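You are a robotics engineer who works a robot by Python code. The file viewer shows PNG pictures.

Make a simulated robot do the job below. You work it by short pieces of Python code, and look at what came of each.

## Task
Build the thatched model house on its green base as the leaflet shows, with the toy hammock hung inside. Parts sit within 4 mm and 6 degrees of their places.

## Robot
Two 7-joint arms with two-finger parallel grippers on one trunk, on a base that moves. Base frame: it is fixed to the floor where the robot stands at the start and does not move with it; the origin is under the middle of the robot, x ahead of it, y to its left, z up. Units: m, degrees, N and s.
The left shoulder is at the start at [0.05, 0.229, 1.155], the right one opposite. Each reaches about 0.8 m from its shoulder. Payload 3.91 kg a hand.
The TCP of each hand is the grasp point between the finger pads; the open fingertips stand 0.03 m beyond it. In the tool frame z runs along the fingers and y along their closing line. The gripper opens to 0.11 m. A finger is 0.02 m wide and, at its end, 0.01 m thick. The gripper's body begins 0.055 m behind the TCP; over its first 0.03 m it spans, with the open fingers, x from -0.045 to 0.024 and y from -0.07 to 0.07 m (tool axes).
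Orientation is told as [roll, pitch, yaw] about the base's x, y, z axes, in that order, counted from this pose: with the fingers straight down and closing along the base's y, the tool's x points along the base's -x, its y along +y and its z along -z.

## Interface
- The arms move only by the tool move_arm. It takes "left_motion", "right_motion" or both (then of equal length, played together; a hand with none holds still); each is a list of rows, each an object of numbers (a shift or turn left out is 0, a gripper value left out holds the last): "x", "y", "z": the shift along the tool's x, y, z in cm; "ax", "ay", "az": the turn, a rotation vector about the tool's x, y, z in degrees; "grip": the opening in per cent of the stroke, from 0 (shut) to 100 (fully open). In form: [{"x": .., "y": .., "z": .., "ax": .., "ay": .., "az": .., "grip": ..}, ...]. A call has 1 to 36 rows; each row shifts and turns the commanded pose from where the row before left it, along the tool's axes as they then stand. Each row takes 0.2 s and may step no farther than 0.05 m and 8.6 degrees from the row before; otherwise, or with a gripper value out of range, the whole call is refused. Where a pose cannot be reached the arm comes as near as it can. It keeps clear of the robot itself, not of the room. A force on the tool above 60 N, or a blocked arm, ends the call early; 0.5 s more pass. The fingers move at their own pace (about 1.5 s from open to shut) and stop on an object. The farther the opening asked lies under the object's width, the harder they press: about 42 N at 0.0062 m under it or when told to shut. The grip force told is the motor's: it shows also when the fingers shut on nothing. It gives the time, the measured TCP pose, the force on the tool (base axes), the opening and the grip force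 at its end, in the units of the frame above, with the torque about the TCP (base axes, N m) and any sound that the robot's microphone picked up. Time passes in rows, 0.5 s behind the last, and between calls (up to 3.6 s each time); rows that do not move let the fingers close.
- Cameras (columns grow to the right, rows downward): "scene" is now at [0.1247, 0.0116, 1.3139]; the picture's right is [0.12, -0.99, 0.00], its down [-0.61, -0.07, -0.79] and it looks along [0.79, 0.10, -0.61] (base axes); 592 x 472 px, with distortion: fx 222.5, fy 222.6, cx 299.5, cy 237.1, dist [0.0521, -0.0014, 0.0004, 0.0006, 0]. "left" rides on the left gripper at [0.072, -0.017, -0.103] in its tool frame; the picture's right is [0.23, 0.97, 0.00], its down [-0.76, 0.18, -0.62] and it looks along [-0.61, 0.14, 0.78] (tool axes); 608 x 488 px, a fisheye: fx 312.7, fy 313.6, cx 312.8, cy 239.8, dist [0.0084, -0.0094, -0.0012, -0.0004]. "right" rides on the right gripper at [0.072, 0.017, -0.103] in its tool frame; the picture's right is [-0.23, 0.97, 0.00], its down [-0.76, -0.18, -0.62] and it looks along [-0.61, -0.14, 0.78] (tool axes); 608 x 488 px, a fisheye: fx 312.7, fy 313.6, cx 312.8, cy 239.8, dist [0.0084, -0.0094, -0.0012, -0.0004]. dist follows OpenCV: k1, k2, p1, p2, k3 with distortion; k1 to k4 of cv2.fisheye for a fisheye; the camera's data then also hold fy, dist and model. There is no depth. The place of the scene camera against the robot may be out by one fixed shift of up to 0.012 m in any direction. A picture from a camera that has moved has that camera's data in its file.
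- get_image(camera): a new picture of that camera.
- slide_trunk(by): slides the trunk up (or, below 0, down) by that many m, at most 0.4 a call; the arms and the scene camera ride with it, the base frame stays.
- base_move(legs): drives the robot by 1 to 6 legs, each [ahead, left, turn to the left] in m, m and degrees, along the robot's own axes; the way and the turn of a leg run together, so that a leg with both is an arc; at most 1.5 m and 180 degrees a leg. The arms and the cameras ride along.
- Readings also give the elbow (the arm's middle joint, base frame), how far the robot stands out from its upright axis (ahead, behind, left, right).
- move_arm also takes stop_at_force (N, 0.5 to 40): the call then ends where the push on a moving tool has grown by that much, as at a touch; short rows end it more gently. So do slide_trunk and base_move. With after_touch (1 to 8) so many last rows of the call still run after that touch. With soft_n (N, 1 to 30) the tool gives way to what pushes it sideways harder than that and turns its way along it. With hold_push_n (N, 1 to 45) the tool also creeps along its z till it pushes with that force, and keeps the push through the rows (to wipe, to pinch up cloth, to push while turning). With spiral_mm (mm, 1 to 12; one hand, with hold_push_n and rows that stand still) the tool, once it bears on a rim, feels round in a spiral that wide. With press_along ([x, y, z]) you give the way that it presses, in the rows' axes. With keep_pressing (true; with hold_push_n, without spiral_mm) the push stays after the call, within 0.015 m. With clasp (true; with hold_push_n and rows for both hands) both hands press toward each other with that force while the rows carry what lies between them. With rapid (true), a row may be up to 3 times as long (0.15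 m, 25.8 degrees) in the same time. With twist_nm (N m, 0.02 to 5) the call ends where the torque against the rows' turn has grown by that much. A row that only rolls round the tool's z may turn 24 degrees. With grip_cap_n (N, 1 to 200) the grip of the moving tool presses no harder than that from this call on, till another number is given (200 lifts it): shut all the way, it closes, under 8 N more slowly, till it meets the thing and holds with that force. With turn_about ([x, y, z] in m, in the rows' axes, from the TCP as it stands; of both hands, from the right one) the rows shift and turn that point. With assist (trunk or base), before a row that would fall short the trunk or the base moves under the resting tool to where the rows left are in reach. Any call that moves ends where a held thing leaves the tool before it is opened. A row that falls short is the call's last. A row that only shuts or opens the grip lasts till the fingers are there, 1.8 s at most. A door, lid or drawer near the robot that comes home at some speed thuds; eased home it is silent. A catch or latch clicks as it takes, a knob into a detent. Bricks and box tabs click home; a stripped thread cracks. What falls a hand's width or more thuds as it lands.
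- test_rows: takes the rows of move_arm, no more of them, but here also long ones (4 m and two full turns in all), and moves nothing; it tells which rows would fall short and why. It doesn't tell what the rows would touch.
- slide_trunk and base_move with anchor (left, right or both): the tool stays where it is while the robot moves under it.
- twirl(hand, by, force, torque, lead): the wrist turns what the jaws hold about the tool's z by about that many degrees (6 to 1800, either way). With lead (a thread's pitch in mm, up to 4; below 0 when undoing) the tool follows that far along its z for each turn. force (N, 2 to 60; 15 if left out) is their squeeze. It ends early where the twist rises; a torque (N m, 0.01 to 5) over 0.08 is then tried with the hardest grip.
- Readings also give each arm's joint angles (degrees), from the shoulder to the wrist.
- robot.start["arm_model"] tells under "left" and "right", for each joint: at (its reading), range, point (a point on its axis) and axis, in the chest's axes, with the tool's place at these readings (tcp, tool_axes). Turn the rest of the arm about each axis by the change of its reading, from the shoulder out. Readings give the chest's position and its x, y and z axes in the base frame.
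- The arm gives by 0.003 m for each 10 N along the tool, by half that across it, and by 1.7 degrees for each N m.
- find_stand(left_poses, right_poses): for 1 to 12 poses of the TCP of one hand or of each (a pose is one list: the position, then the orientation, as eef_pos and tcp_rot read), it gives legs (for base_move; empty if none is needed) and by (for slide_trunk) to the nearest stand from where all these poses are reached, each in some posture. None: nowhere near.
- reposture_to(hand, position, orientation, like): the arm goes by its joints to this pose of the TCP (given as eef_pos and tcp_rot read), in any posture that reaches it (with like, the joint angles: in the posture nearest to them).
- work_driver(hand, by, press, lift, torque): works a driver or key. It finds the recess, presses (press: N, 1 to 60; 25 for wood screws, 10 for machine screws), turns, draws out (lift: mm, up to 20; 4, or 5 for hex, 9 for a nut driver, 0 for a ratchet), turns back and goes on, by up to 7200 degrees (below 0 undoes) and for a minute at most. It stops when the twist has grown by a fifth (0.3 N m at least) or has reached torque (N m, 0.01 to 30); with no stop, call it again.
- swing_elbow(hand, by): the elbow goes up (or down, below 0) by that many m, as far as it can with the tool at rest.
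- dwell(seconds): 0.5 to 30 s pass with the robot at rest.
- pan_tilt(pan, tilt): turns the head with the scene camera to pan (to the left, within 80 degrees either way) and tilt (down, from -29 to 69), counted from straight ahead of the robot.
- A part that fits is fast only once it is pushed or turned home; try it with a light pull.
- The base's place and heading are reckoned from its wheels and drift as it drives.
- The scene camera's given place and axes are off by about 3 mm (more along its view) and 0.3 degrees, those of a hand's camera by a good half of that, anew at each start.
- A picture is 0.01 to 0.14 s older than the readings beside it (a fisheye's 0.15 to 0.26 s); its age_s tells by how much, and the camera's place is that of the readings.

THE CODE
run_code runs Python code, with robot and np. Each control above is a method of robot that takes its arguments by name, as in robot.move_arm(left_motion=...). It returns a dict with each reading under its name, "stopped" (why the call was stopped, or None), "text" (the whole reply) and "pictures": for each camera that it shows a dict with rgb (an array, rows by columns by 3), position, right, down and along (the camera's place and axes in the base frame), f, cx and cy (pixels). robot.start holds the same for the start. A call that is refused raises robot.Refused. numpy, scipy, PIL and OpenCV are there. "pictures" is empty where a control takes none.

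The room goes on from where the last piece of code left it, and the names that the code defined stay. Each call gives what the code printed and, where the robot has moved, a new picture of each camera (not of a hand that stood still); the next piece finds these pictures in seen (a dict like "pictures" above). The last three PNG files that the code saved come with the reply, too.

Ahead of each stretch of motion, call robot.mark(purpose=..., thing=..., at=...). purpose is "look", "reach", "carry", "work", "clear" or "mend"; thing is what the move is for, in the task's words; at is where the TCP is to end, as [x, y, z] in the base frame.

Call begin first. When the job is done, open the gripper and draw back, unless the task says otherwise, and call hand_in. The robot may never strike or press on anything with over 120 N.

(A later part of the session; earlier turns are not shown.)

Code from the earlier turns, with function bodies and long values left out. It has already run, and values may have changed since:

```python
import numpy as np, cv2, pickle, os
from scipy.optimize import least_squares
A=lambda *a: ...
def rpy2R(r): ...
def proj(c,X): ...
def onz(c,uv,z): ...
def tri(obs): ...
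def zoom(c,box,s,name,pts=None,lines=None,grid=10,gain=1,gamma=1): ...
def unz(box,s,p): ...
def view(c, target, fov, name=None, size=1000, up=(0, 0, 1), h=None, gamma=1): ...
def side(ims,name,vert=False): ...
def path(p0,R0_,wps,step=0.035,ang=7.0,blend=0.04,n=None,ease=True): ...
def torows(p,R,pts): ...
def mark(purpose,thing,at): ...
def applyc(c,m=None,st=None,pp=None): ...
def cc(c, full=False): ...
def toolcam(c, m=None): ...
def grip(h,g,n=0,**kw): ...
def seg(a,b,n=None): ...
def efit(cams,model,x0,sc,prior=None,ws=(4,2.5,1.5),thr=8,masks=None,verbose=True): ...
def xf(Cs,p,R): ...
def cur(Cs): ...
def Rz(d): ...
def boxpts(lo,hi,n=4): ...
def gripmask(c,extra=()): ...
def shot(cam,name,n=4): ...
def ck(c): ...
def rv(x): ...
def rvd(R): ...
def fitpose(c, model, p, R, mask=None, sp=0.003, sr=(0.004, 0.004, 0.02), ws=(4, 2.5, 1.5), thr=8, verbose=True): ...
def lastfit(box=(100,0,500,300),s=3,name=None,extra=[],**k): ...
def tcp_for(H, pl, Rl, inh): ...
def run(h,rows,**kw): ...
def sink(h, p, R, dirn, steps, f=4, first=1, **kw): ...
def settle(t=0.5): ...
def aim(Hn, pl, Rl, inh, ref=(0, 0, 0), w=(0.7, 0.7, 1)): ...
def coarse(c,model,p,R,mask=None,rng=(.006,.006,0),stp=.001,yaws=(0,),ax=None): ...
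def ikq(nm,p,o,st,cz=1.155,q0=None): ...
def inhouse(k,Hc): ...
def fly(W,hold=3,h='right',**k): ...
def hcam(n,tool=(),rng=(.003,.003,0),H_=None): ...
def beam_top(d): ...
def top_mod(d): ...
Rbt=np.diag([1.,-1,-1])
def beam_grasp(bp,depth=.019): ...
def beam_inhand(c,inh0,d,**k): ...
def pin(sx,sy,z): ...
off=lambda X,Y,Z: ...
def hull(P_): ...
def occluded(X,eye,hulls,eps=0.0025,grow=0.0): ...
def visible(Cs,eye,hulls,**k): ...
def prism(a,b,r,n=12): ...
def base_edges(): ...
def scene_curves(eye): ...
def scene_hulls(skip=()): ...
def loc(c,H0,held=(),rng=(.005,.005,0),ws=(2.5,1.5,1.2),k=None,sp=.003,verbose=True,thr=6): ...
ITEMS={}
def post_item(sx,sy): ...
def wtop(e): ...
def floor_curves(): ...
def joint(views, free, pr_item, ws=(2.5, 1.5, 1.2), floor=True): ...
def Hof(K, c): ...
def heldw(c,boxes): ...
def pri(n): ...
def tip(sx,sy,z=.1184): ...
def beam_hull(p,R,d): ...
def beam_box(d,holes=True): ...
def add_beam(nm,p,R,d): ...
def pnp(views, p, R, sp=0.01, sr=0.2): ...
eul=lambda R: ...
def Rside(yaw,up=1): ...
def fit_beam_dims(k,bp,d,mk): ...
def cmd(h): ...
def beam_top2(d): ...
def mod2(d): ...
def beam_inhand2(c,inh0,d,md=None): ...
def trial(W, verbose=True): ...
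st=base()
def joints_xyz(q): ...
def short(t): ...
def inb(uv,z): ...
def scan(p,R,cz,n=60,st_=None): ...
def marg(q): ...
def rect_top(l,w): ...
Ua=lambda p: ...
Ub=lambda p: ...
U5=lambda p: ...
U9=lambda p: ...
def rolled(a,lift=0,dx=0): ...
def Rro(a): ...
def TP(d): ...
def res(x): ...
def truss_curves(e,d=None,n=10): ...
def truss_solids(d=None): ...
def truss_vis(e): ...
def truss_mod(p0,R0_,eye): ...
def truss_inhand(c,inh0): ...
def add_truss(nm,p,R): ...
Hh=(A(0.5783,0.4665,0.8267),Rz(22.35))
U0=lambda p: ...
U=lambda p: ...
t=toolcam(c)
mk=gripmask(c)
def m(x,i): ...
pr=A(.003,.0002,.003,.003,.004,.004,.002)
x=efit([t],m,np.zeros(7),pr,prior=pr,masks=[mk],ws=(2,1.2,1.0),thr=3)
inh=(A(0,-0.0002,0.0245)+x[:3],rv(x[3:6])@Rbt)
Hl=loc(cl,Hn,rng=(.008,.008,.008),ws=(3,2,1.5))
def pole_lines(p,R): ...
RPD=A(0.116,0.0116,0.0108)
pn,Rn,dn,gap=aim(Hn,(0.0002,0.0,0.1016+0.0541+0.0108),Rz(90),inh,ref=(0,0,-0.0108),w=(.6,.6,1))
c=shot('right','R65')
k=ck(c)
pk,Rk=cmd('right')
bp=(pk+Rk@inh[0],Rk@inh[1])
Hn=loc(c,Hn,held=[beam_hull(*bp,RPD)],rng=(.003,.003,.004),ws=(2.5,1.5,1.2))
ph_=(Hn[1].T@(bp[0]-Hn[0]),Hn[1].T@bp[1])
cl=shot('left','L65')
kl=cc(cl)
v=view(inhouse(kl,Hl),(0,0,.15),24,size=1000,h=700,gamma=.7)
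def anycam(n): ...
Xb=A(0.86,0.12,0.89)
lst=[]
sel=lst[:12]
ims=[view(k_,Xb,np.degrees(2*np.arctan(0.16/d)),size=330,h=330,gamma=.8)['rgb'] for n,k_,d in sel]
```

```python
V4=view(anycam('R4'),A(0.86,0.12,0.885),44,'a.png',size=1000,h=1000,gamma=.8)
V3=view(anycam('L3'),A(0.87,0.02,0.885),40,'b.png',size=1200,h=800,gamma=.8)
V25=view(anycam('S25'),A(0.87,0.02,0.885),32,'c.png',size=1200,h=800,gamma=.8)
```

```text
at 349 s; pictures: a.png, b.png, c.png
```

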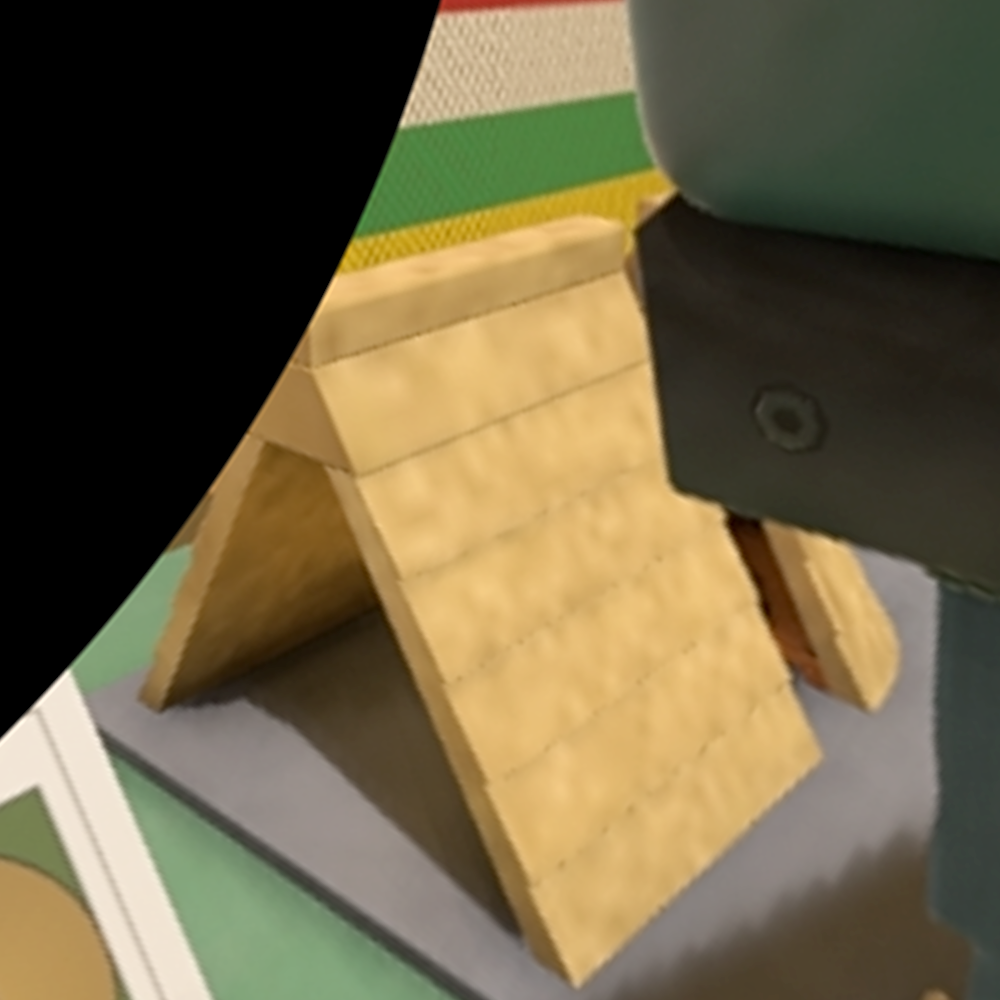

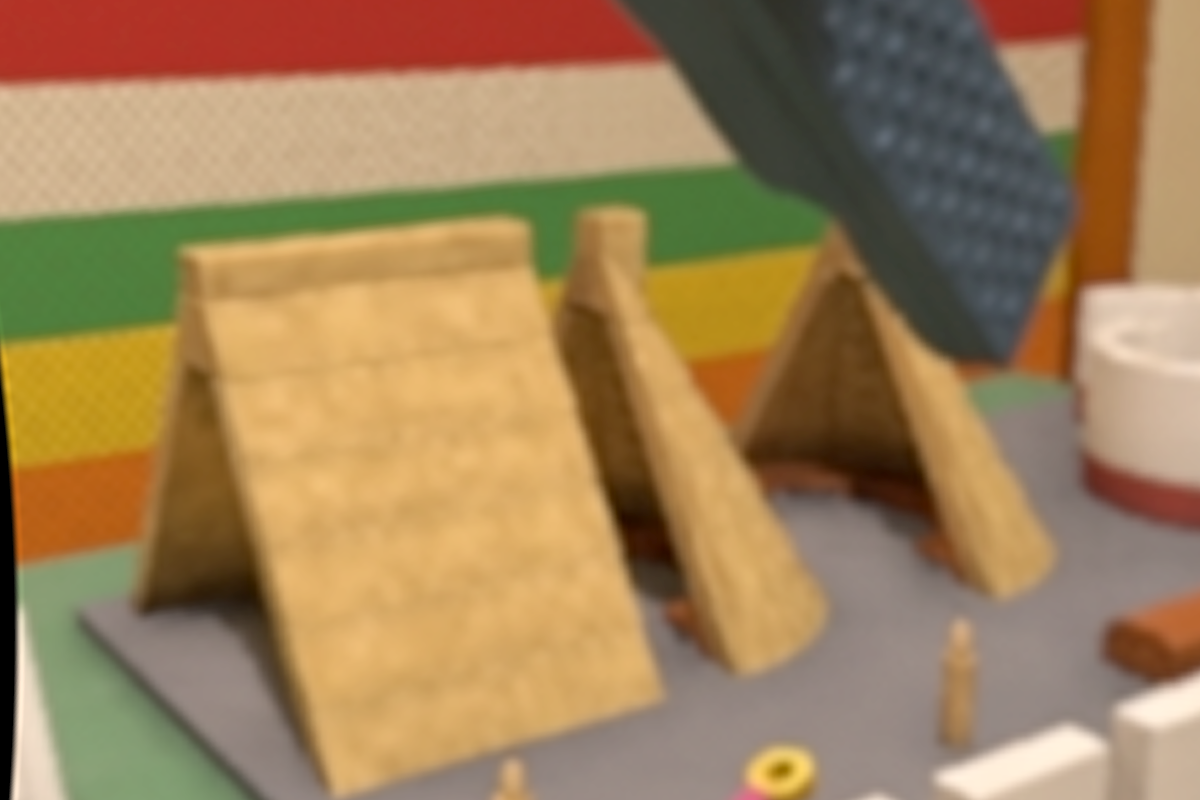

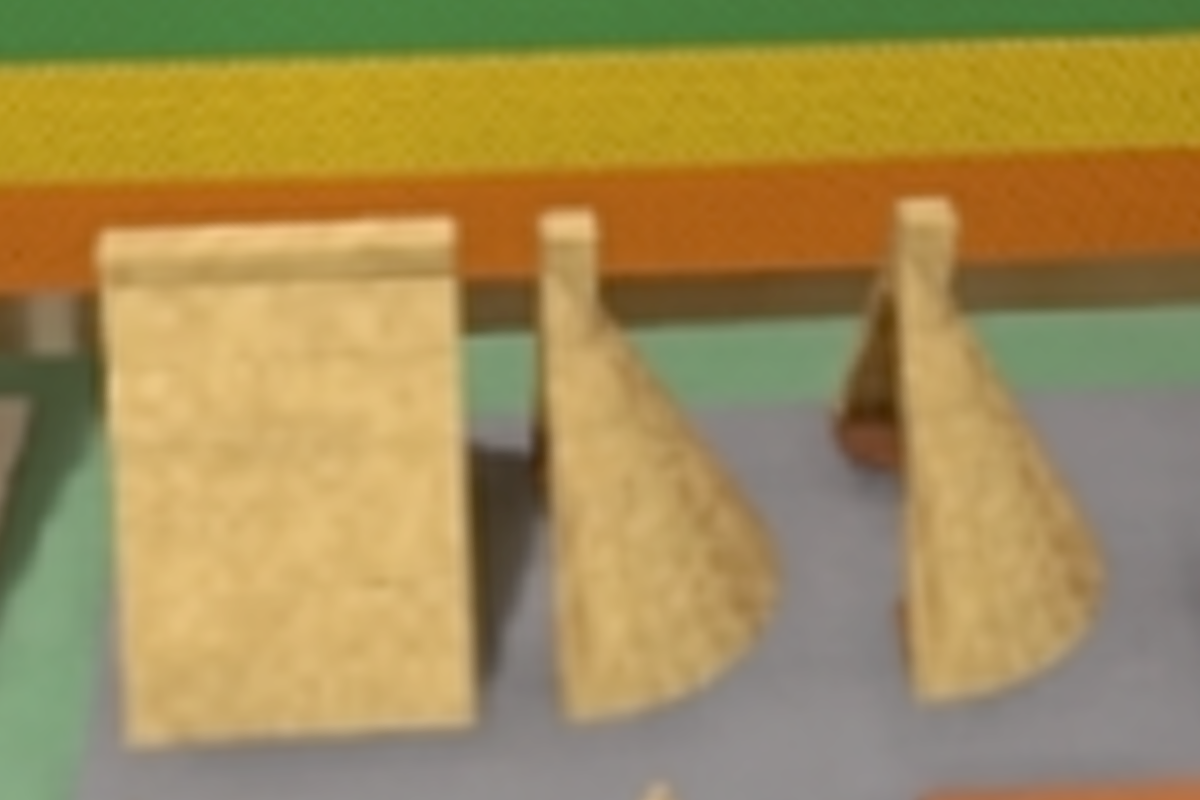

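```python
def MP(d):
    l,cw,ch,sw,sh,iw2,ew,eh,iw=d
    return dict(a=(l,cw,0),b=(l,cw,-ch),c=(-l,cw,-ch),d=(-l,cw,0),e=(-l,-cw,0),a2=(l,-cw,0),s1=(l,sw,-sh),s2=(l,-sw,-sh),i1=(l,iw2,-sh),i2=(l,-iw2,-sh),e1=(l,ew,-eh),e2=(-l,ew,-eh),e3=(l,-ew,-eh),j1=(l,-iw,-eh),j2=(l,iw,-eh))
vs=[(V4,dict(a=(312,322),b=(311,368),c=(624,269),d=(624,226),e=(575,214),s1=(359,478),s2=(246,433),i1=(328,466),i2=(267,443),e1=(579,988),e2=(823,757),e3=(139,697),j1=(161,711),j2=(531,955)),1.5),
    (V3,dict(a=(196,256),d=(530,224),e1=(335,797),e2=(665,697),e3=(135,606),s1=(222,378),b=(200,298)),3),
    (V25,dict(e1=(128,750),e2=(476,722),a2=(100,232),e=(452,216),b=(103,290),c=(456,274)),4)]
d0=A(60,10,15,25,42,15,90,155,80)*1e-3
def res(x):
    P_=MP(d0+x[:9]); o=[]; p=A(0.86,0.12,0.965)+x[9:12]; R=Rz(94.4+np.degrees(x[12]))
    for i,(k_,ob_,sg) in enumerate(vs):
        q=x[13+6*i:19+6*i]; kk=applyc(k_,q)
        o.append((proj(kk,p+A([P_[n] for n in ob_])@R.T)-A(list(ob_.values()))).ravel()/sg); o.append(q/A([.0015]*3+[.003]*3)/(1,1.5,3)[i])
    o.append([(p[2]-(d0+x[:9])[7]-0.8075)/.0015])
    return np.concatenate(o)
s=least_squares(res,np.zeros(31),x_scale=.001,loss='soft_l1'); MD=d0+s.x[:9]; print((MD*1000).round(1),np.abs(s.fun).max()); print(A(0.86,0.12,0.965)+s.x[9:12],94.4+np.degrees(s.x[12]))
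MT=(A(0.86,0.12,0.965)+s.x[9:12],Rz(94.4+np.degrees(s.x[12])))
for n,o in {'c1 top near-left':[(V3,(600,215)),(V25,(542,236))],'c1 top near-right':[(V3,(647,213)),(V25,(597,234))],'c1 eave near':[(V3,(735,677)),(V25,(568,724)),(V4,(874,712))],'c2 eave near':[(V3,(1000,600)),(V25,(920,704))]}.items(): print(n,tri(o))
```

```text
[ 59.    9.   12.6  21.   36.5  11.2  90.1 146.4  75.8] 5.182740276638849
[0.8687 0.1235 0.953 ] 94.56963383618498
c1 top near-left (array([0.8456, 0.0372, 0.9614]), [11.99, 12.41])
c1 top near-right (array([0.8456, 0.0187, 0.9614]), [13.91, 14.64])
c1 eave near (array([0.7811, 0.0279, 0.8092]), [21.34, 10.13, 15.46])
c2 eave near (array([ 0.7729, -0.0894,  0.82  ]), [11.66, 12.41])
at 349 s; pictures: none, as the robot has not moved
```

```python
ks=cc(PICS['S64']); zoom(ks,(150,125,420,250),4.4,'a.png',grid=20)
zoom(cc(PICS['L65']),(230,90,470,250),5,'b.png',grid=20)
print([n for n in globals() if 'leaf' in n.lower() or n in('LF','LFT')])
```

```text
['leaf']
at 349 s; pictures: a.png, b.png
```

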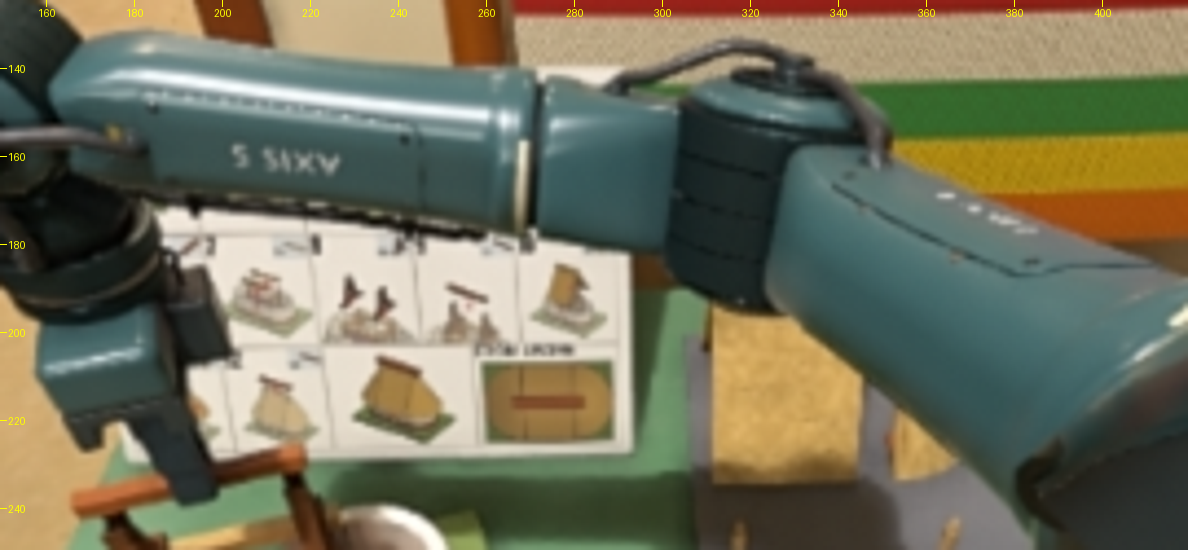

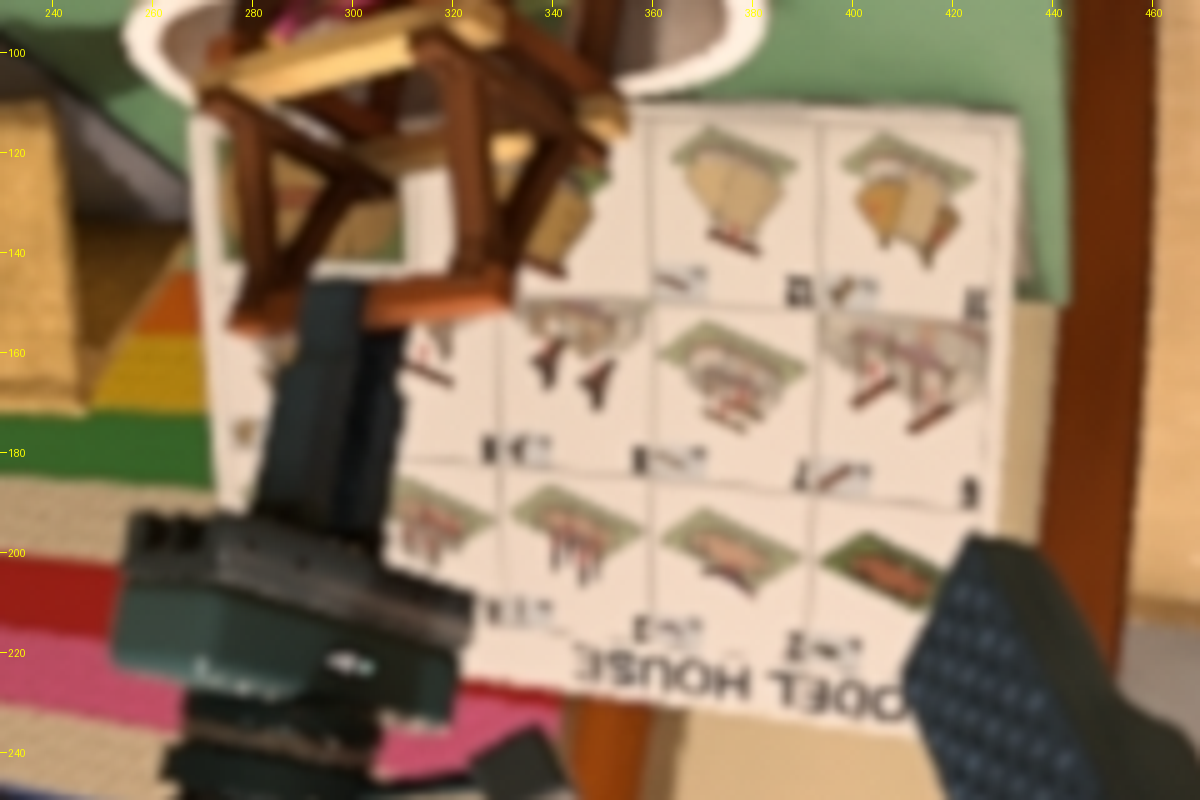

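```python
kl=cc(PICS['L65']); Ul=lambda p: unz((230,90),5,p); Us=lambda p: unz((150,125),4.4,p)
print('bottom right',onz(ks,Us((634,453)),0.80),'bottom left',onz(ks,Us((126,463)),0.80),onz(kl,Ul((1020,114)),0.80))
print('top right',tri([(ks,(293,139.5)),(kl,Ul((228,660)))]), tri([(ks,(293,139.5)),(cc(PICS['S35']),(290.5,104))]))
pk,Rk=cmd('right')
Rg=rpy2R((0,0,-85.4)); dep=0.0235; pg=MT[0]+A(-0.003,0,0.005+dep); inh0=(A(0,0,dep),Rbt)
Hh=(A(0.579,0.466,0.8275),Rz(22.3))
def at_house(Y,z,X=0,R=Rz(90),ih=None): return tcp_for(Hh,(X,Y,z),R,inh0 if ih is None else ih)
W=[(pk+A(0,0,.03),Rk),(A(0.75,0.25,1.06),rpy2R((0,0,-78))),(pg+A(0,0,.04),Rg),(pg,Rg),(pg+A(0,0,.06),Rg),(A(0.70,0.17,1.08),rpy2R((0,0,-75))),at_house(-0.2,0.25),at_house(0,0.25),at_house(0,0.2)]
print(trial(W,False)['text'])
for w in W[3:]: ikq('w',w[0],w[1],st,cz=1.257,q0=[75,50,-75,80,-100,95,-20])
```

```text
bottom right [0.8109 0.2494 0.8   ] bottom left [0.7784 0.6735 0.8   ] [0.78   0.6627 0.8   ]
top right (array([0.9469, 0.2564, 1.0723]), [1.14, 1.18]) (array([0.9518, 0.2577, 1.0666]), [0.77, 0.87])
every row is in reach
  w          err 0 [70, 62, -73, 53, -97, 84, -60]
  w          err 0 [77, 64, -72, 56, -98, 91, -59]
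  w          err 0 [75, 78, -70, 105, -92, 95, -34]
  w          err 0 [80, 59, -71, 102, -93, 101, -26]
  w          err 0 [84, 25, -74, 79, -98, 102, -15]
  w          err 0 [79, 25, -76, 79, -101, 97, -15]
at 349 s; pictures: scene
```

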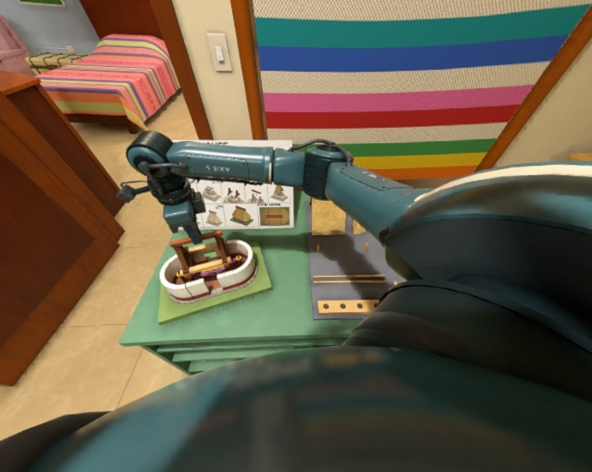

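```python
pk,Rk=cmd('right')
mark('clear','ridge pole',pk+A(0,0,.04))
grip('right',23,1)
ph=pg+A(0,0,0.034)
mark('reach','middle thatch',pg)
r=fly([(pk+A(0,0,.035),Rk),(A(0.73,0.24,1.06),rpy2R((0,0,-78)),36),(ph+A(-0.008,0.004,0.025),Rg),(ph,Rg)],blend=0.022)
c=shot('right','R66'); k=ck(c); mk=gripmask(c)
def mid_curves(e,d=None):
    l,cw,ch,sw,sh,iw2,ew,eh,iw=MD if d is None else d; C=[]
    for s in(-1,1):
        C+=[seg((-l*.95,s*cw,0),(l*.95,s*cw,0),40),seg((-l*.95,s*ew,-eh),(l*.95,s*ew,-eh),30),seg((s*l,-cw*.8,0),(s*l,cw*.8,0),8)]
        for t in(-1,1): C+=[seg((s*l,t*cw,-ch),(s*l,t*sw,-sh),12)[1:-1],seg((s*l,t*sw,-sh),(s*l,t*(ew-.001),-eh),40)[1:-1]]
    return C
def mid_solids(d=None):
    l,cw,ch,sw,sh,iw2,ew,eh,iw=MD if d is None else d
    S=[boxpts((-l,-cw,-ch),(l,cw,0)),A([(s*l,t*y,z) for s in(-1,1) for t in(-1,1) for y,z in((cw,-ch),(sw,-sh))])]
    for t in(-1,1): S.append(A([(s*l,t*y,z) for s in(-1,1) for y,z in((sw,-sh),(iw2,-sh),(iw,-eh),(ew-.001,-eh))]))
    return S
def mid_mod(p0,R0_,eye):
    e=R0_.T@(eye-p0); C=visible(mid_curves(e),e,[hull(s) for s in mid_solids()],eps=0.002); return lambda p,R,e: xf(C,p,R)
mt=(MT[0]+A(-0.003,0,0.005),MT[1])
p0,Q0=coarse(k,mid_mod(*mt,k['position']),*mt,mk,rng=(.010,.010,.006),yaws=(-1,0,1))
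mt=fitpose(k,mid_mod(p0,Q0,k['position']),p0,Q0,mk,sp=.003,sr=(.005,.005,.03),ws=(3,2,1.5,1.2),thr=4); print(mt[0],eul(mt[1]))
lastfit((150,10,470,290),3.6,'a.png',gamma=1)
```

```text
r t349.8 cmd [0.5792 0.4659 1.0185] [ -0.   -0.1 -67.7] dev [ 0.  -1.6 -4.7] [0.1 0.1 0.2] F [-0.1, 0.2, 0.2] T [0.01, 0.02, 0.0] op 0.0251 gf 0.0 q [72, 24, -72, 78, -108, 96, -17]  
r t353.3 cmd [0.8657 0.1235 1.0155] [  0.    0.  -85.4] dev [ 1.4 -0.4 -6.4] [-0.  -0.   0.4] F [-0.2, -0.1, 0.0] T [-0.01, 0.04, 0.0] op 0.0401 gf 0.0 q [68, 62, -64, 54, -102, 89, -60]  
  coarse [-1.  2.  2.] 0 3.93
efit n [141] med|r| [0.14] inl [138]
  shift mm [ 0.03 -0.58 -0.57] turn [ 0.13 -0.06 -0.35] sd [0.07 0.07 0.24] [0.06 0.05 0.05]
[0.8647 0.1249 0.9594] [94.2 -0.1 -0.1]
at 353 s; pictures: scene, right, a.png
```

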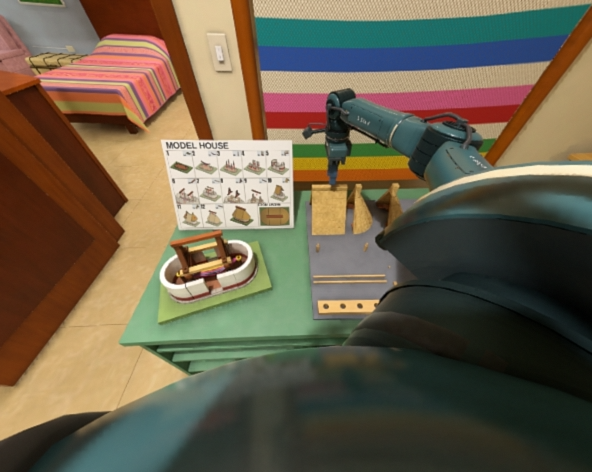

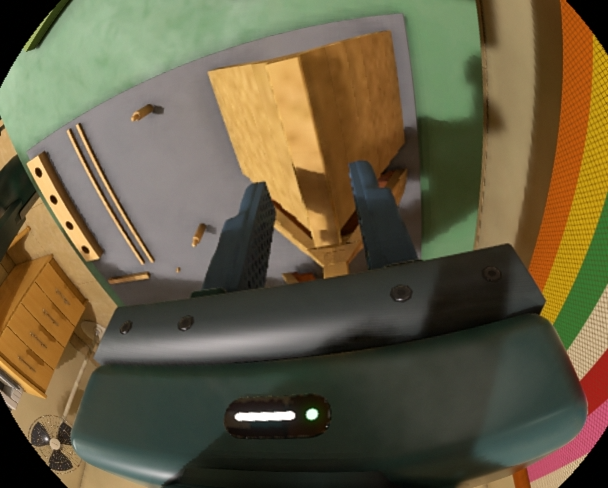

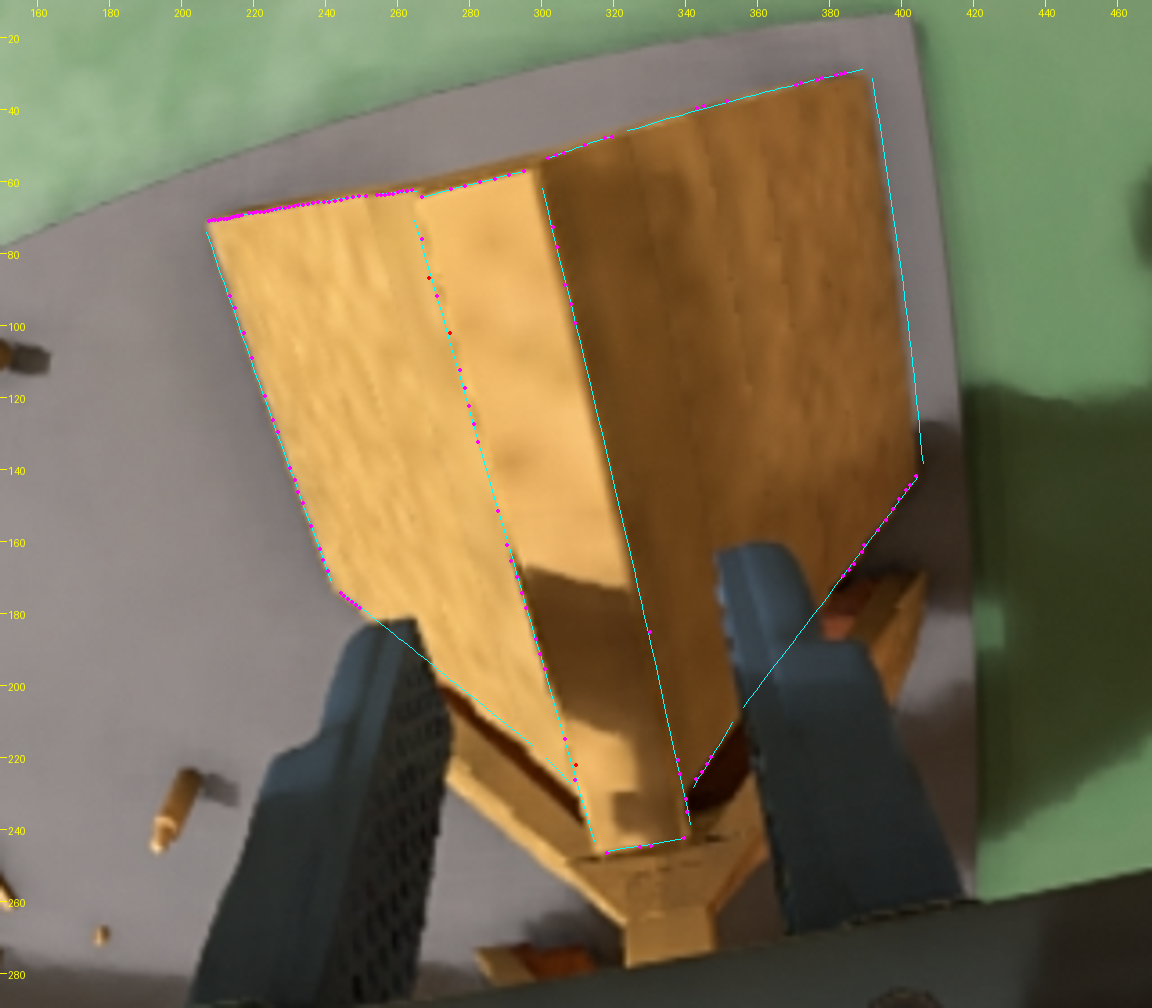

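```python
e0=mt[1].T@(k['position']-mt[0])
def m(x,i):
    d=MD.copy(); d[0]+=x[6]; d[1]+=x[7]; d[6]+=x[8]
    return xf(mid_curves(e0,d),mt[0]+x[:3],rv(x[3:6])@mt[1])
pr=A(.002,.002,.0015,.005,.005,.01,.001,.001,.002); mk2=mk.copy(); mk2[175:250,235:400]=True; mk2[236:252,312:345]=False
x=efit([k],m,np.zeros(9),pr,prior=pr,masks=[mk2],ws=(2.5,1.5,1.2),thr=4); print((x*1000).round(2))
MD[0]+=x[6]; MD[1]+=x[7]; MD[6]+=x[8]; mt=(mt[0]+x[:3],rv(x[3:6])@mt[1]); print(mt[0],eul(mt[1]),MD*1000)
Rg=rpy2R((0,0,eul(mt[1])[0]-180)); inh0=(A(0,0,0.0225),Rbt); pg=mt[0]-Rg@inh0[0]
pk,Rk=cmd('right')
pts=path(pk,Rk,[(pg+A(0,0,0.014),Rg,28),(pg,Rg)],step=0.008,blend=0.004)
r=run('right',torows(pk,Rk,pts),stop_at_force=4)
r=grip('right',0,0,grip_cap_n=28); assert 0.014<r['right_opening']<0.020
mark('carry','middle thatch',at_house(0,0.2033)[0])
pk,Rk=cmd('right')
r=fly([(pk+A(0,0.002,.06),Rk),(A(0.73,0.16,1.09),rpy2R((0,0,-77))),at_house(-0.21,0.250),at_house(-0.15,0.250)],blend=0.03,step=0.035)
c=shot('right','R67'); k=ck(c); pk,Rk=cmd('right'); t=toolcam(c); mk=gripmask(c)
inh=fitpose(t,mid_mod(*inh0,t['position']),*inh0,mk,sp=(.002,.0005,.002),sr=(.005,.01,.005),ws=(3,2,1.5,1.2),thr=4); print((inh[0]*1000).round(2),rvd(inh[1]@Rbt.T).round(2))
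lastfit((150,0,470,290),3.6,'a.png')
```

```text
efit n [154] med|r| [0.13] inl [151]
[-0.18 -0.39 -0.67 -2.54  2.11 -3.39  0.35 -0.05 -0.74]
[0.8646 0.1245 0.9588] [94.   0.   0.1] [ 59.3782   8.9386  12.5626  21.007   36.5056  11.197   89.3395 146.3855  75.7825]
r t355.4 cmd [0.8646 0.1245 0.9813] [  0.   0. -86.] dev [ 0.4  0.1 -7. ] [0.2 0.1 0.1] F [-0.2, 0.1, 0.3] T [-0.01, -0.02, 0.01] op 0.0311 gf 0.1 q [65, 60, -64, 52, -102, 85, -60]  
r t356.6 cmd [0.8646 0.1245 0.9813] [  0.   0. -86.] dev [ 0.5  0.2 -6.9] [0.2 0.2 0.1] F [0.4, -0.6, -0.3] T [-0.01, -0.02, -0.01] op 0.0173 gf 24.4 q [65, 60, -64, 52, -102, 85, -60]  
r t360.0 cmd [0.6359 0.3272 1.1   ] [  0.    0.  -67.7] dev [ 1.1 -1.6 -4.9] [ 0.4 -0.1  0.2] F [-0.3, 0.3, -0.3] T [0.04, -0.04, 0.0] op 0.0173 gf 23.9 q [74, 50, -64, 99, -98, 105, -22]  
efit n [149] med|r| [0.11] inl [148]
  shift mm [-0.34 -0.   -1.26] turn [-0.04 -0.02 -0.15] sd [0.06 0.08 0.18] [0.03 0.05 0.05]
[-0.34 -0.   21.24] [-0.04 -0.02 -0.15]
at 360 s; pictures: scene, right, a.png
```

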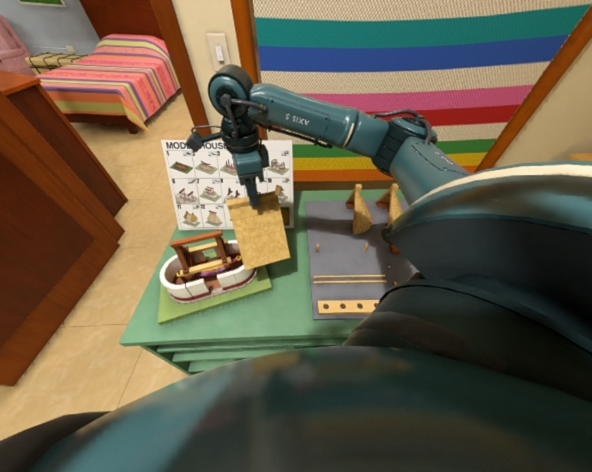

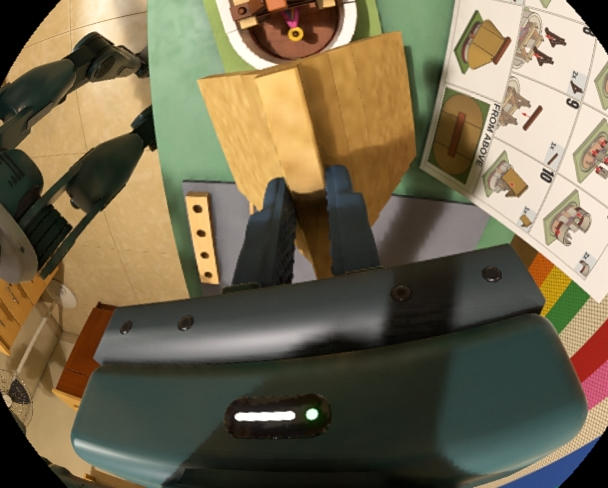

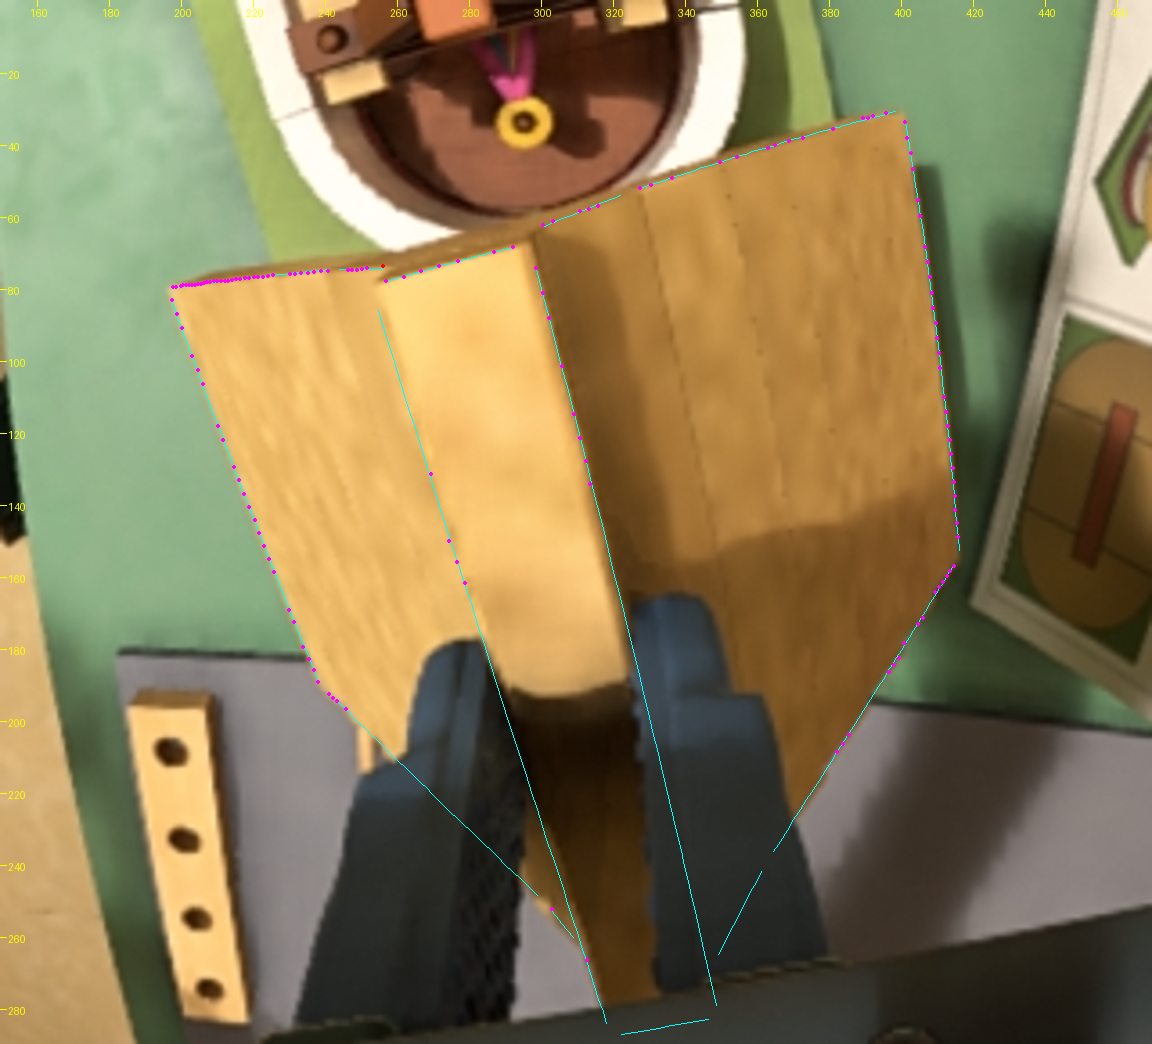

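```python
r=fly([at_house(-0.06,0.246,ih=(inh[0],Rbt)),at_house(0,0.238,ih=(inh[0],Rbt)),at_house(0,0.2215,ih=(inh[0],Rbt))],blend=0.012,step=0.028)
c=shot('right','R68'); k=ck(c); pk,Rk=cmd('right'); bp=(pk+Rk@inh[0],Rk@inh[1])
held=[s@bp[1].T+bp[0] for s in mid_solids()]
Hn=loc(c,Hh,held=held,rng=(.005,.005,.005),ws=(3,2,1.5,1.2))
th_=(Hn[1].T@(bp[0]-Hn[0]),Hn[1].T@bp[1]); print('thatch in house',(th_[0]*1000).round(1),eul(th_[1]),efit.sd.round(4))
lastfit((170,0,420,130),4.6,'b.png')
cl=shot('left','L68'); kl=cc(cl); Hl=loc(cl,Hl,held=[(s@th_[1].T+th_[0])@Hl[1].T+Hl[0] for s in mid_solids()],rng=(.003,.003,.003),ws=(2.5,1.5))
klh=inhouse(kl,Hl); tl=fitpose(klh,mid_mod(*th_,klh['position']),*th_,gripmask(cl),sp=.003,sr=.01,ws=(2.5,1.5,1.2),thr=4); print('left cam says',(tl[0]*1000).round(1),eul(tl[1]))
v=view(klh,(0,0,.12),40,size=1000,h=900,gamma=.8); zoom(v,(0,0,1000,900),1,'a.png',lines=cur(mid_mod(*th_,klh['position'])(*th_,None)),grid=0)
```

```text
r t362.3 cmd [0.5789 0.4663 1.0702] [  0.    0.  -67.7] dev [ 0.5 -1.8 -5.6] [ 0.4 -0.1  0.2] F [0.1, -1.0, -0.5] T [0.01, 0.0, 0.0] op 0.0173 gf 24.5 q [80, 25, -74, 80, -102, 99, -16]  
  coarse [ 0.  2. -1.] 0 1.1
efit n [243] med|r| [0.18] inl [228]
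  shift mm [ 0.44 -1.    1.2 ] turn [-0.18 -0.37  0.51] sd [0.12 0.11 0.29] [0.07 0.07 0.06]
  house [0.5794 0.467  0.8277] [-0.25 -0.33 22.81]
thatch in house [  0.3  -1.9 221.3] [89.6 -0.3  0.2] [0.0001 0.0001 0.0003 0.0012 0.0011 0.0011]
  coarse [ 0.  0. -1.] 0 1.88
efit n [305] med|r| [0.21] inl [301]
  shift mm [-2.24  0.91  2.17] turn [-0.02 -0.21  0.06] sd [0.41 0.17 0.27] [0.06 0.09 0.1 ]
  house [0.5784 0.4654 0.8264] [-0.11 -0.13 22.52]
efit n [143] med|r| [0.11] inl [143]
  shift mm [ 0.6  -1.02 -1.28] turn [-0.12 -0.23  0.06] sd [0.4  0.45 0.2 ] [0.19 0.21 0.14]
left cam says [  0.9  -3.  220. ] [89.7 -0.2  0. ]
at 362 s; pictures: scene, right, b.png, a.png
```

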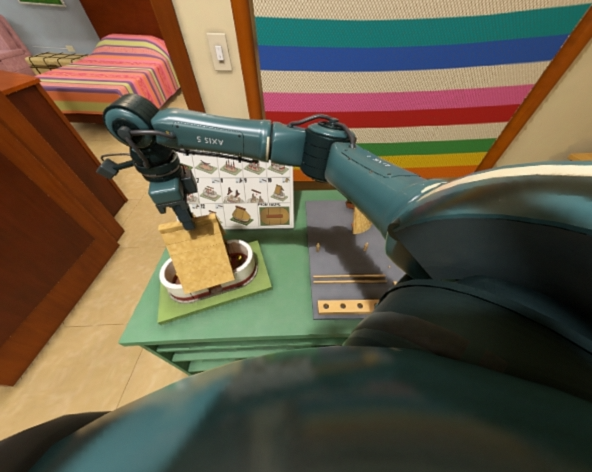

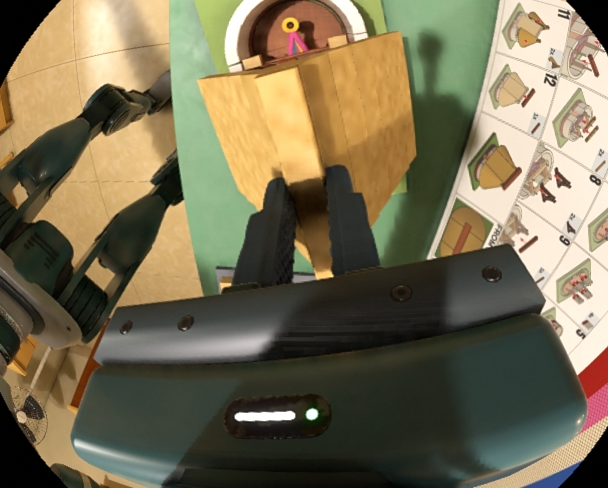

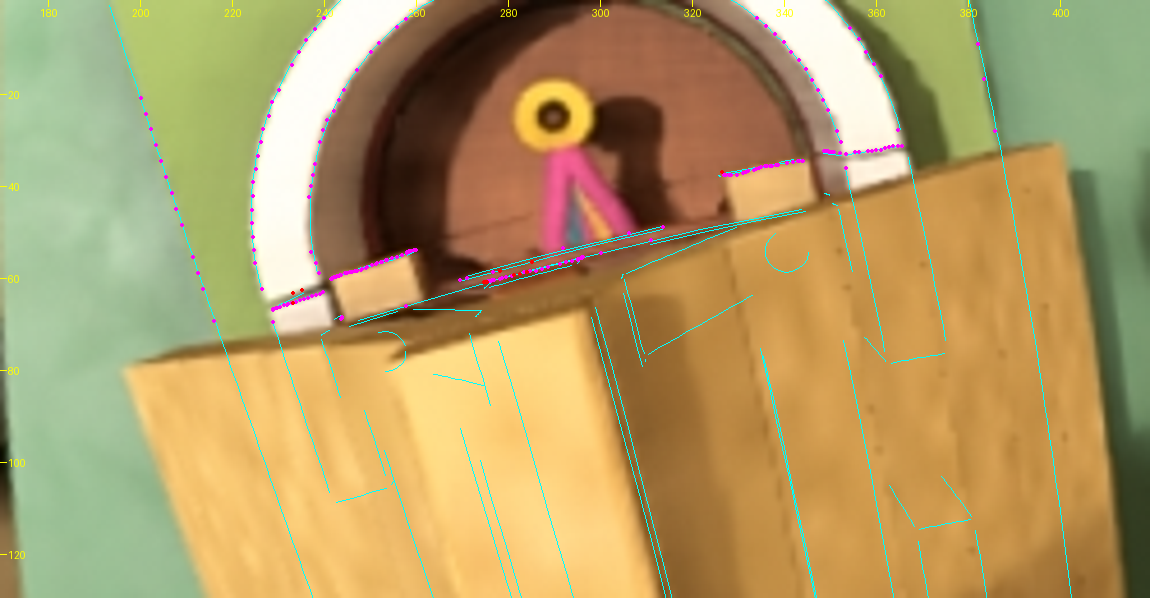

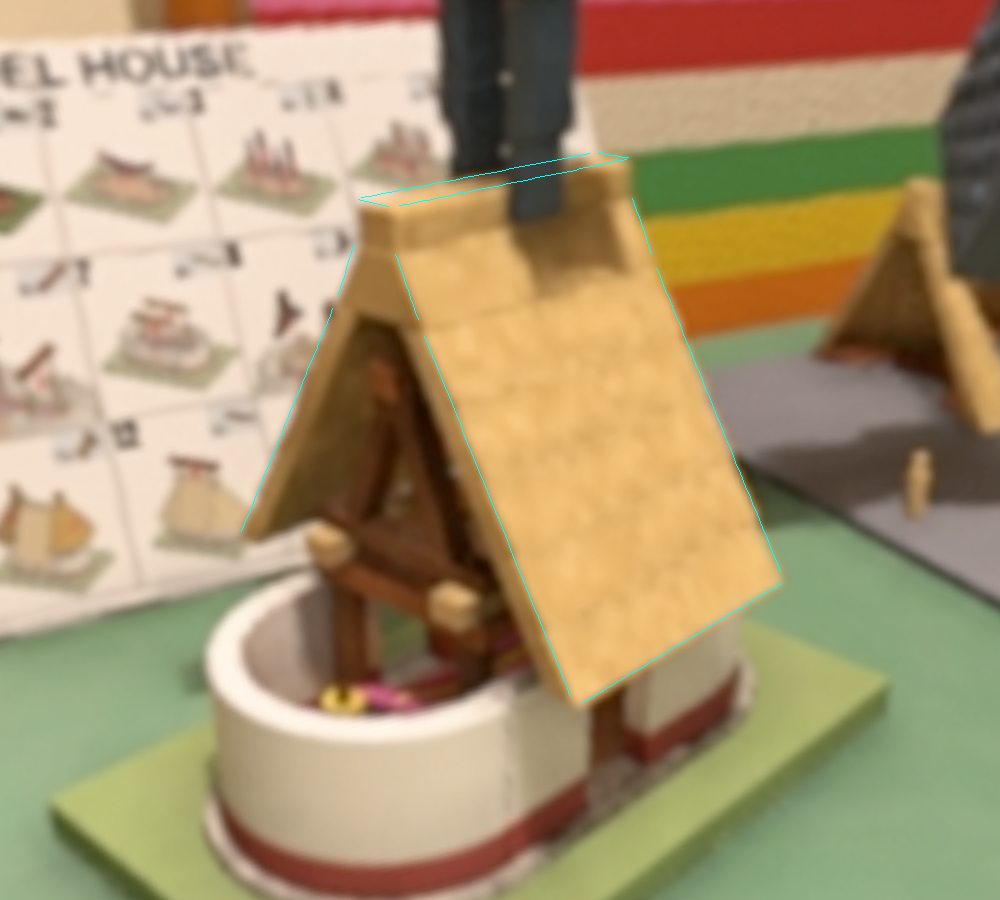

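```python
TG=(0.0,0.0003,0.2033)
pn,Rn,dn,gap=aim(Hn,TG,Rz(90),inh,ref=(0,0,-0.0365),w=(.5,.5,.8))
r=sink('right',pn,Rn,dn,[4,4,3,2,0,0,0],f=3,first=3); assert not r['stopped']
def check_mid(n):
    global Hn,Hl,c,k,bp
    c=shot('right','R'+n); k=ck(c); pk,Rk=cmd('right'); bp=(pk+Rk@inh[0],Rk@inh[1])
    Hn=loc(c,Hn,held=[s@bp[1].T+bp[0] for s in mid_solids()],rng=(.003,.003,.003),ws=(2.5,1.5,1.2),verbose=False)
    th_=(Hn[1].T@(bp[0]-Hn[0]),Hn[1].T@bp[1]); print('right cam says',(th_[0]*1000).round(1),eul(th_[1]))
    cl=shot('left','L'+n); klh=inhouse(cc(cl),Hl); tl=fitpose(klh,mid_mod(*th_,klh['position']),*th_,gripmask(cl),sp=.003,sr=.01,ws=(2.5,1.5,1.2),thr=4,verbose=False); print('left cam says',(tl[0]*1000).round(1),eul(tl[1]))
    return th_,klh
th_,klh=check_mid('69')
pn,Rn,dn,gap=aim(Hn,TG,Rz(90),inh,ref=(0,0,-0.0365),w=(.3,.3,.5)); assert np.linalg.norm(pn-cmd('right')[0])<0.0025
r=sink('right',pn,Rn,dn,[0.8,1.2,1.2,1.2,1.2,1.2,1.2,1.2,1.2],f=3,first=1)
settle(); print(ST['right_force'])
th_,klh=check_mid('70')
v=view(klh,(0,0,.12),40,size=1000,h=900,gamma=.8); zoom(v,(0,0,1000,900),1,'a.png',grid=0)
zoom(k,(190,0,410,130),5,'b.png',gamma=.7)
```

```text
corr [-1.08  1.94 -0.01] [-0.08 -0.17  0.29] ref shift (house) [-0.12  2.06 -0.  ] gap 18.0
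r t363.9 cmd [0.5779 0.4682 1.0572] [  0.1  -0.1 -67.4] dev [-0.5 -2.9 -4.5] [ 0.4  0.1 -0.1] F [-0.4, -0.4, -0.2] T [0.02, 0.0, 0.03] op 0.0173 gf 24.6 q [78, 25, -74, 79, -102, 98, -16]  
  coarse [0. 1. 0.] 0 0.91
right cam says [ -1.1   0.  208.8] [89.9 -0.   0. ]
left cam says [ -1.   -0.9 206.6] [89.9  0.5 -0.7]
  corr [0.9  0.68 0.  ] [-0.   -0.01  0.05] ref shift (house) [1.11 0.27 0.  ] gap 5.5
  stop; left to go [ 0.  -0.  -7.7]
r t365.6 cmd [0.5788 0.4689 1.0545] [  0.1  -0.1 -67.4] dev [-0.5 -1.  -4.9] [ 0.4  0.1 -0.1] F [0.0, -0.5, 0.6] T [-0.06, -0.02, -0.01] op 0.0173 gf 24.4 q [78, 25, -75, 79, -103, 98, -16] STOP stopped in row 6 (right hand): the force on the tool changed by as much as was asked; the commanded pose now l 
[0.4, 1.0, 0.2]
  coarse [ 1.  0. -1.] 0 0.88
right cam says [  0.3   1.7 206.1] [90.   0.2  0. ]
left cam says [  0.5   0.9 204.1] [89.9  0.5 -0.2]
at 366 s; pictures: scene, right, a.png, b.png
```

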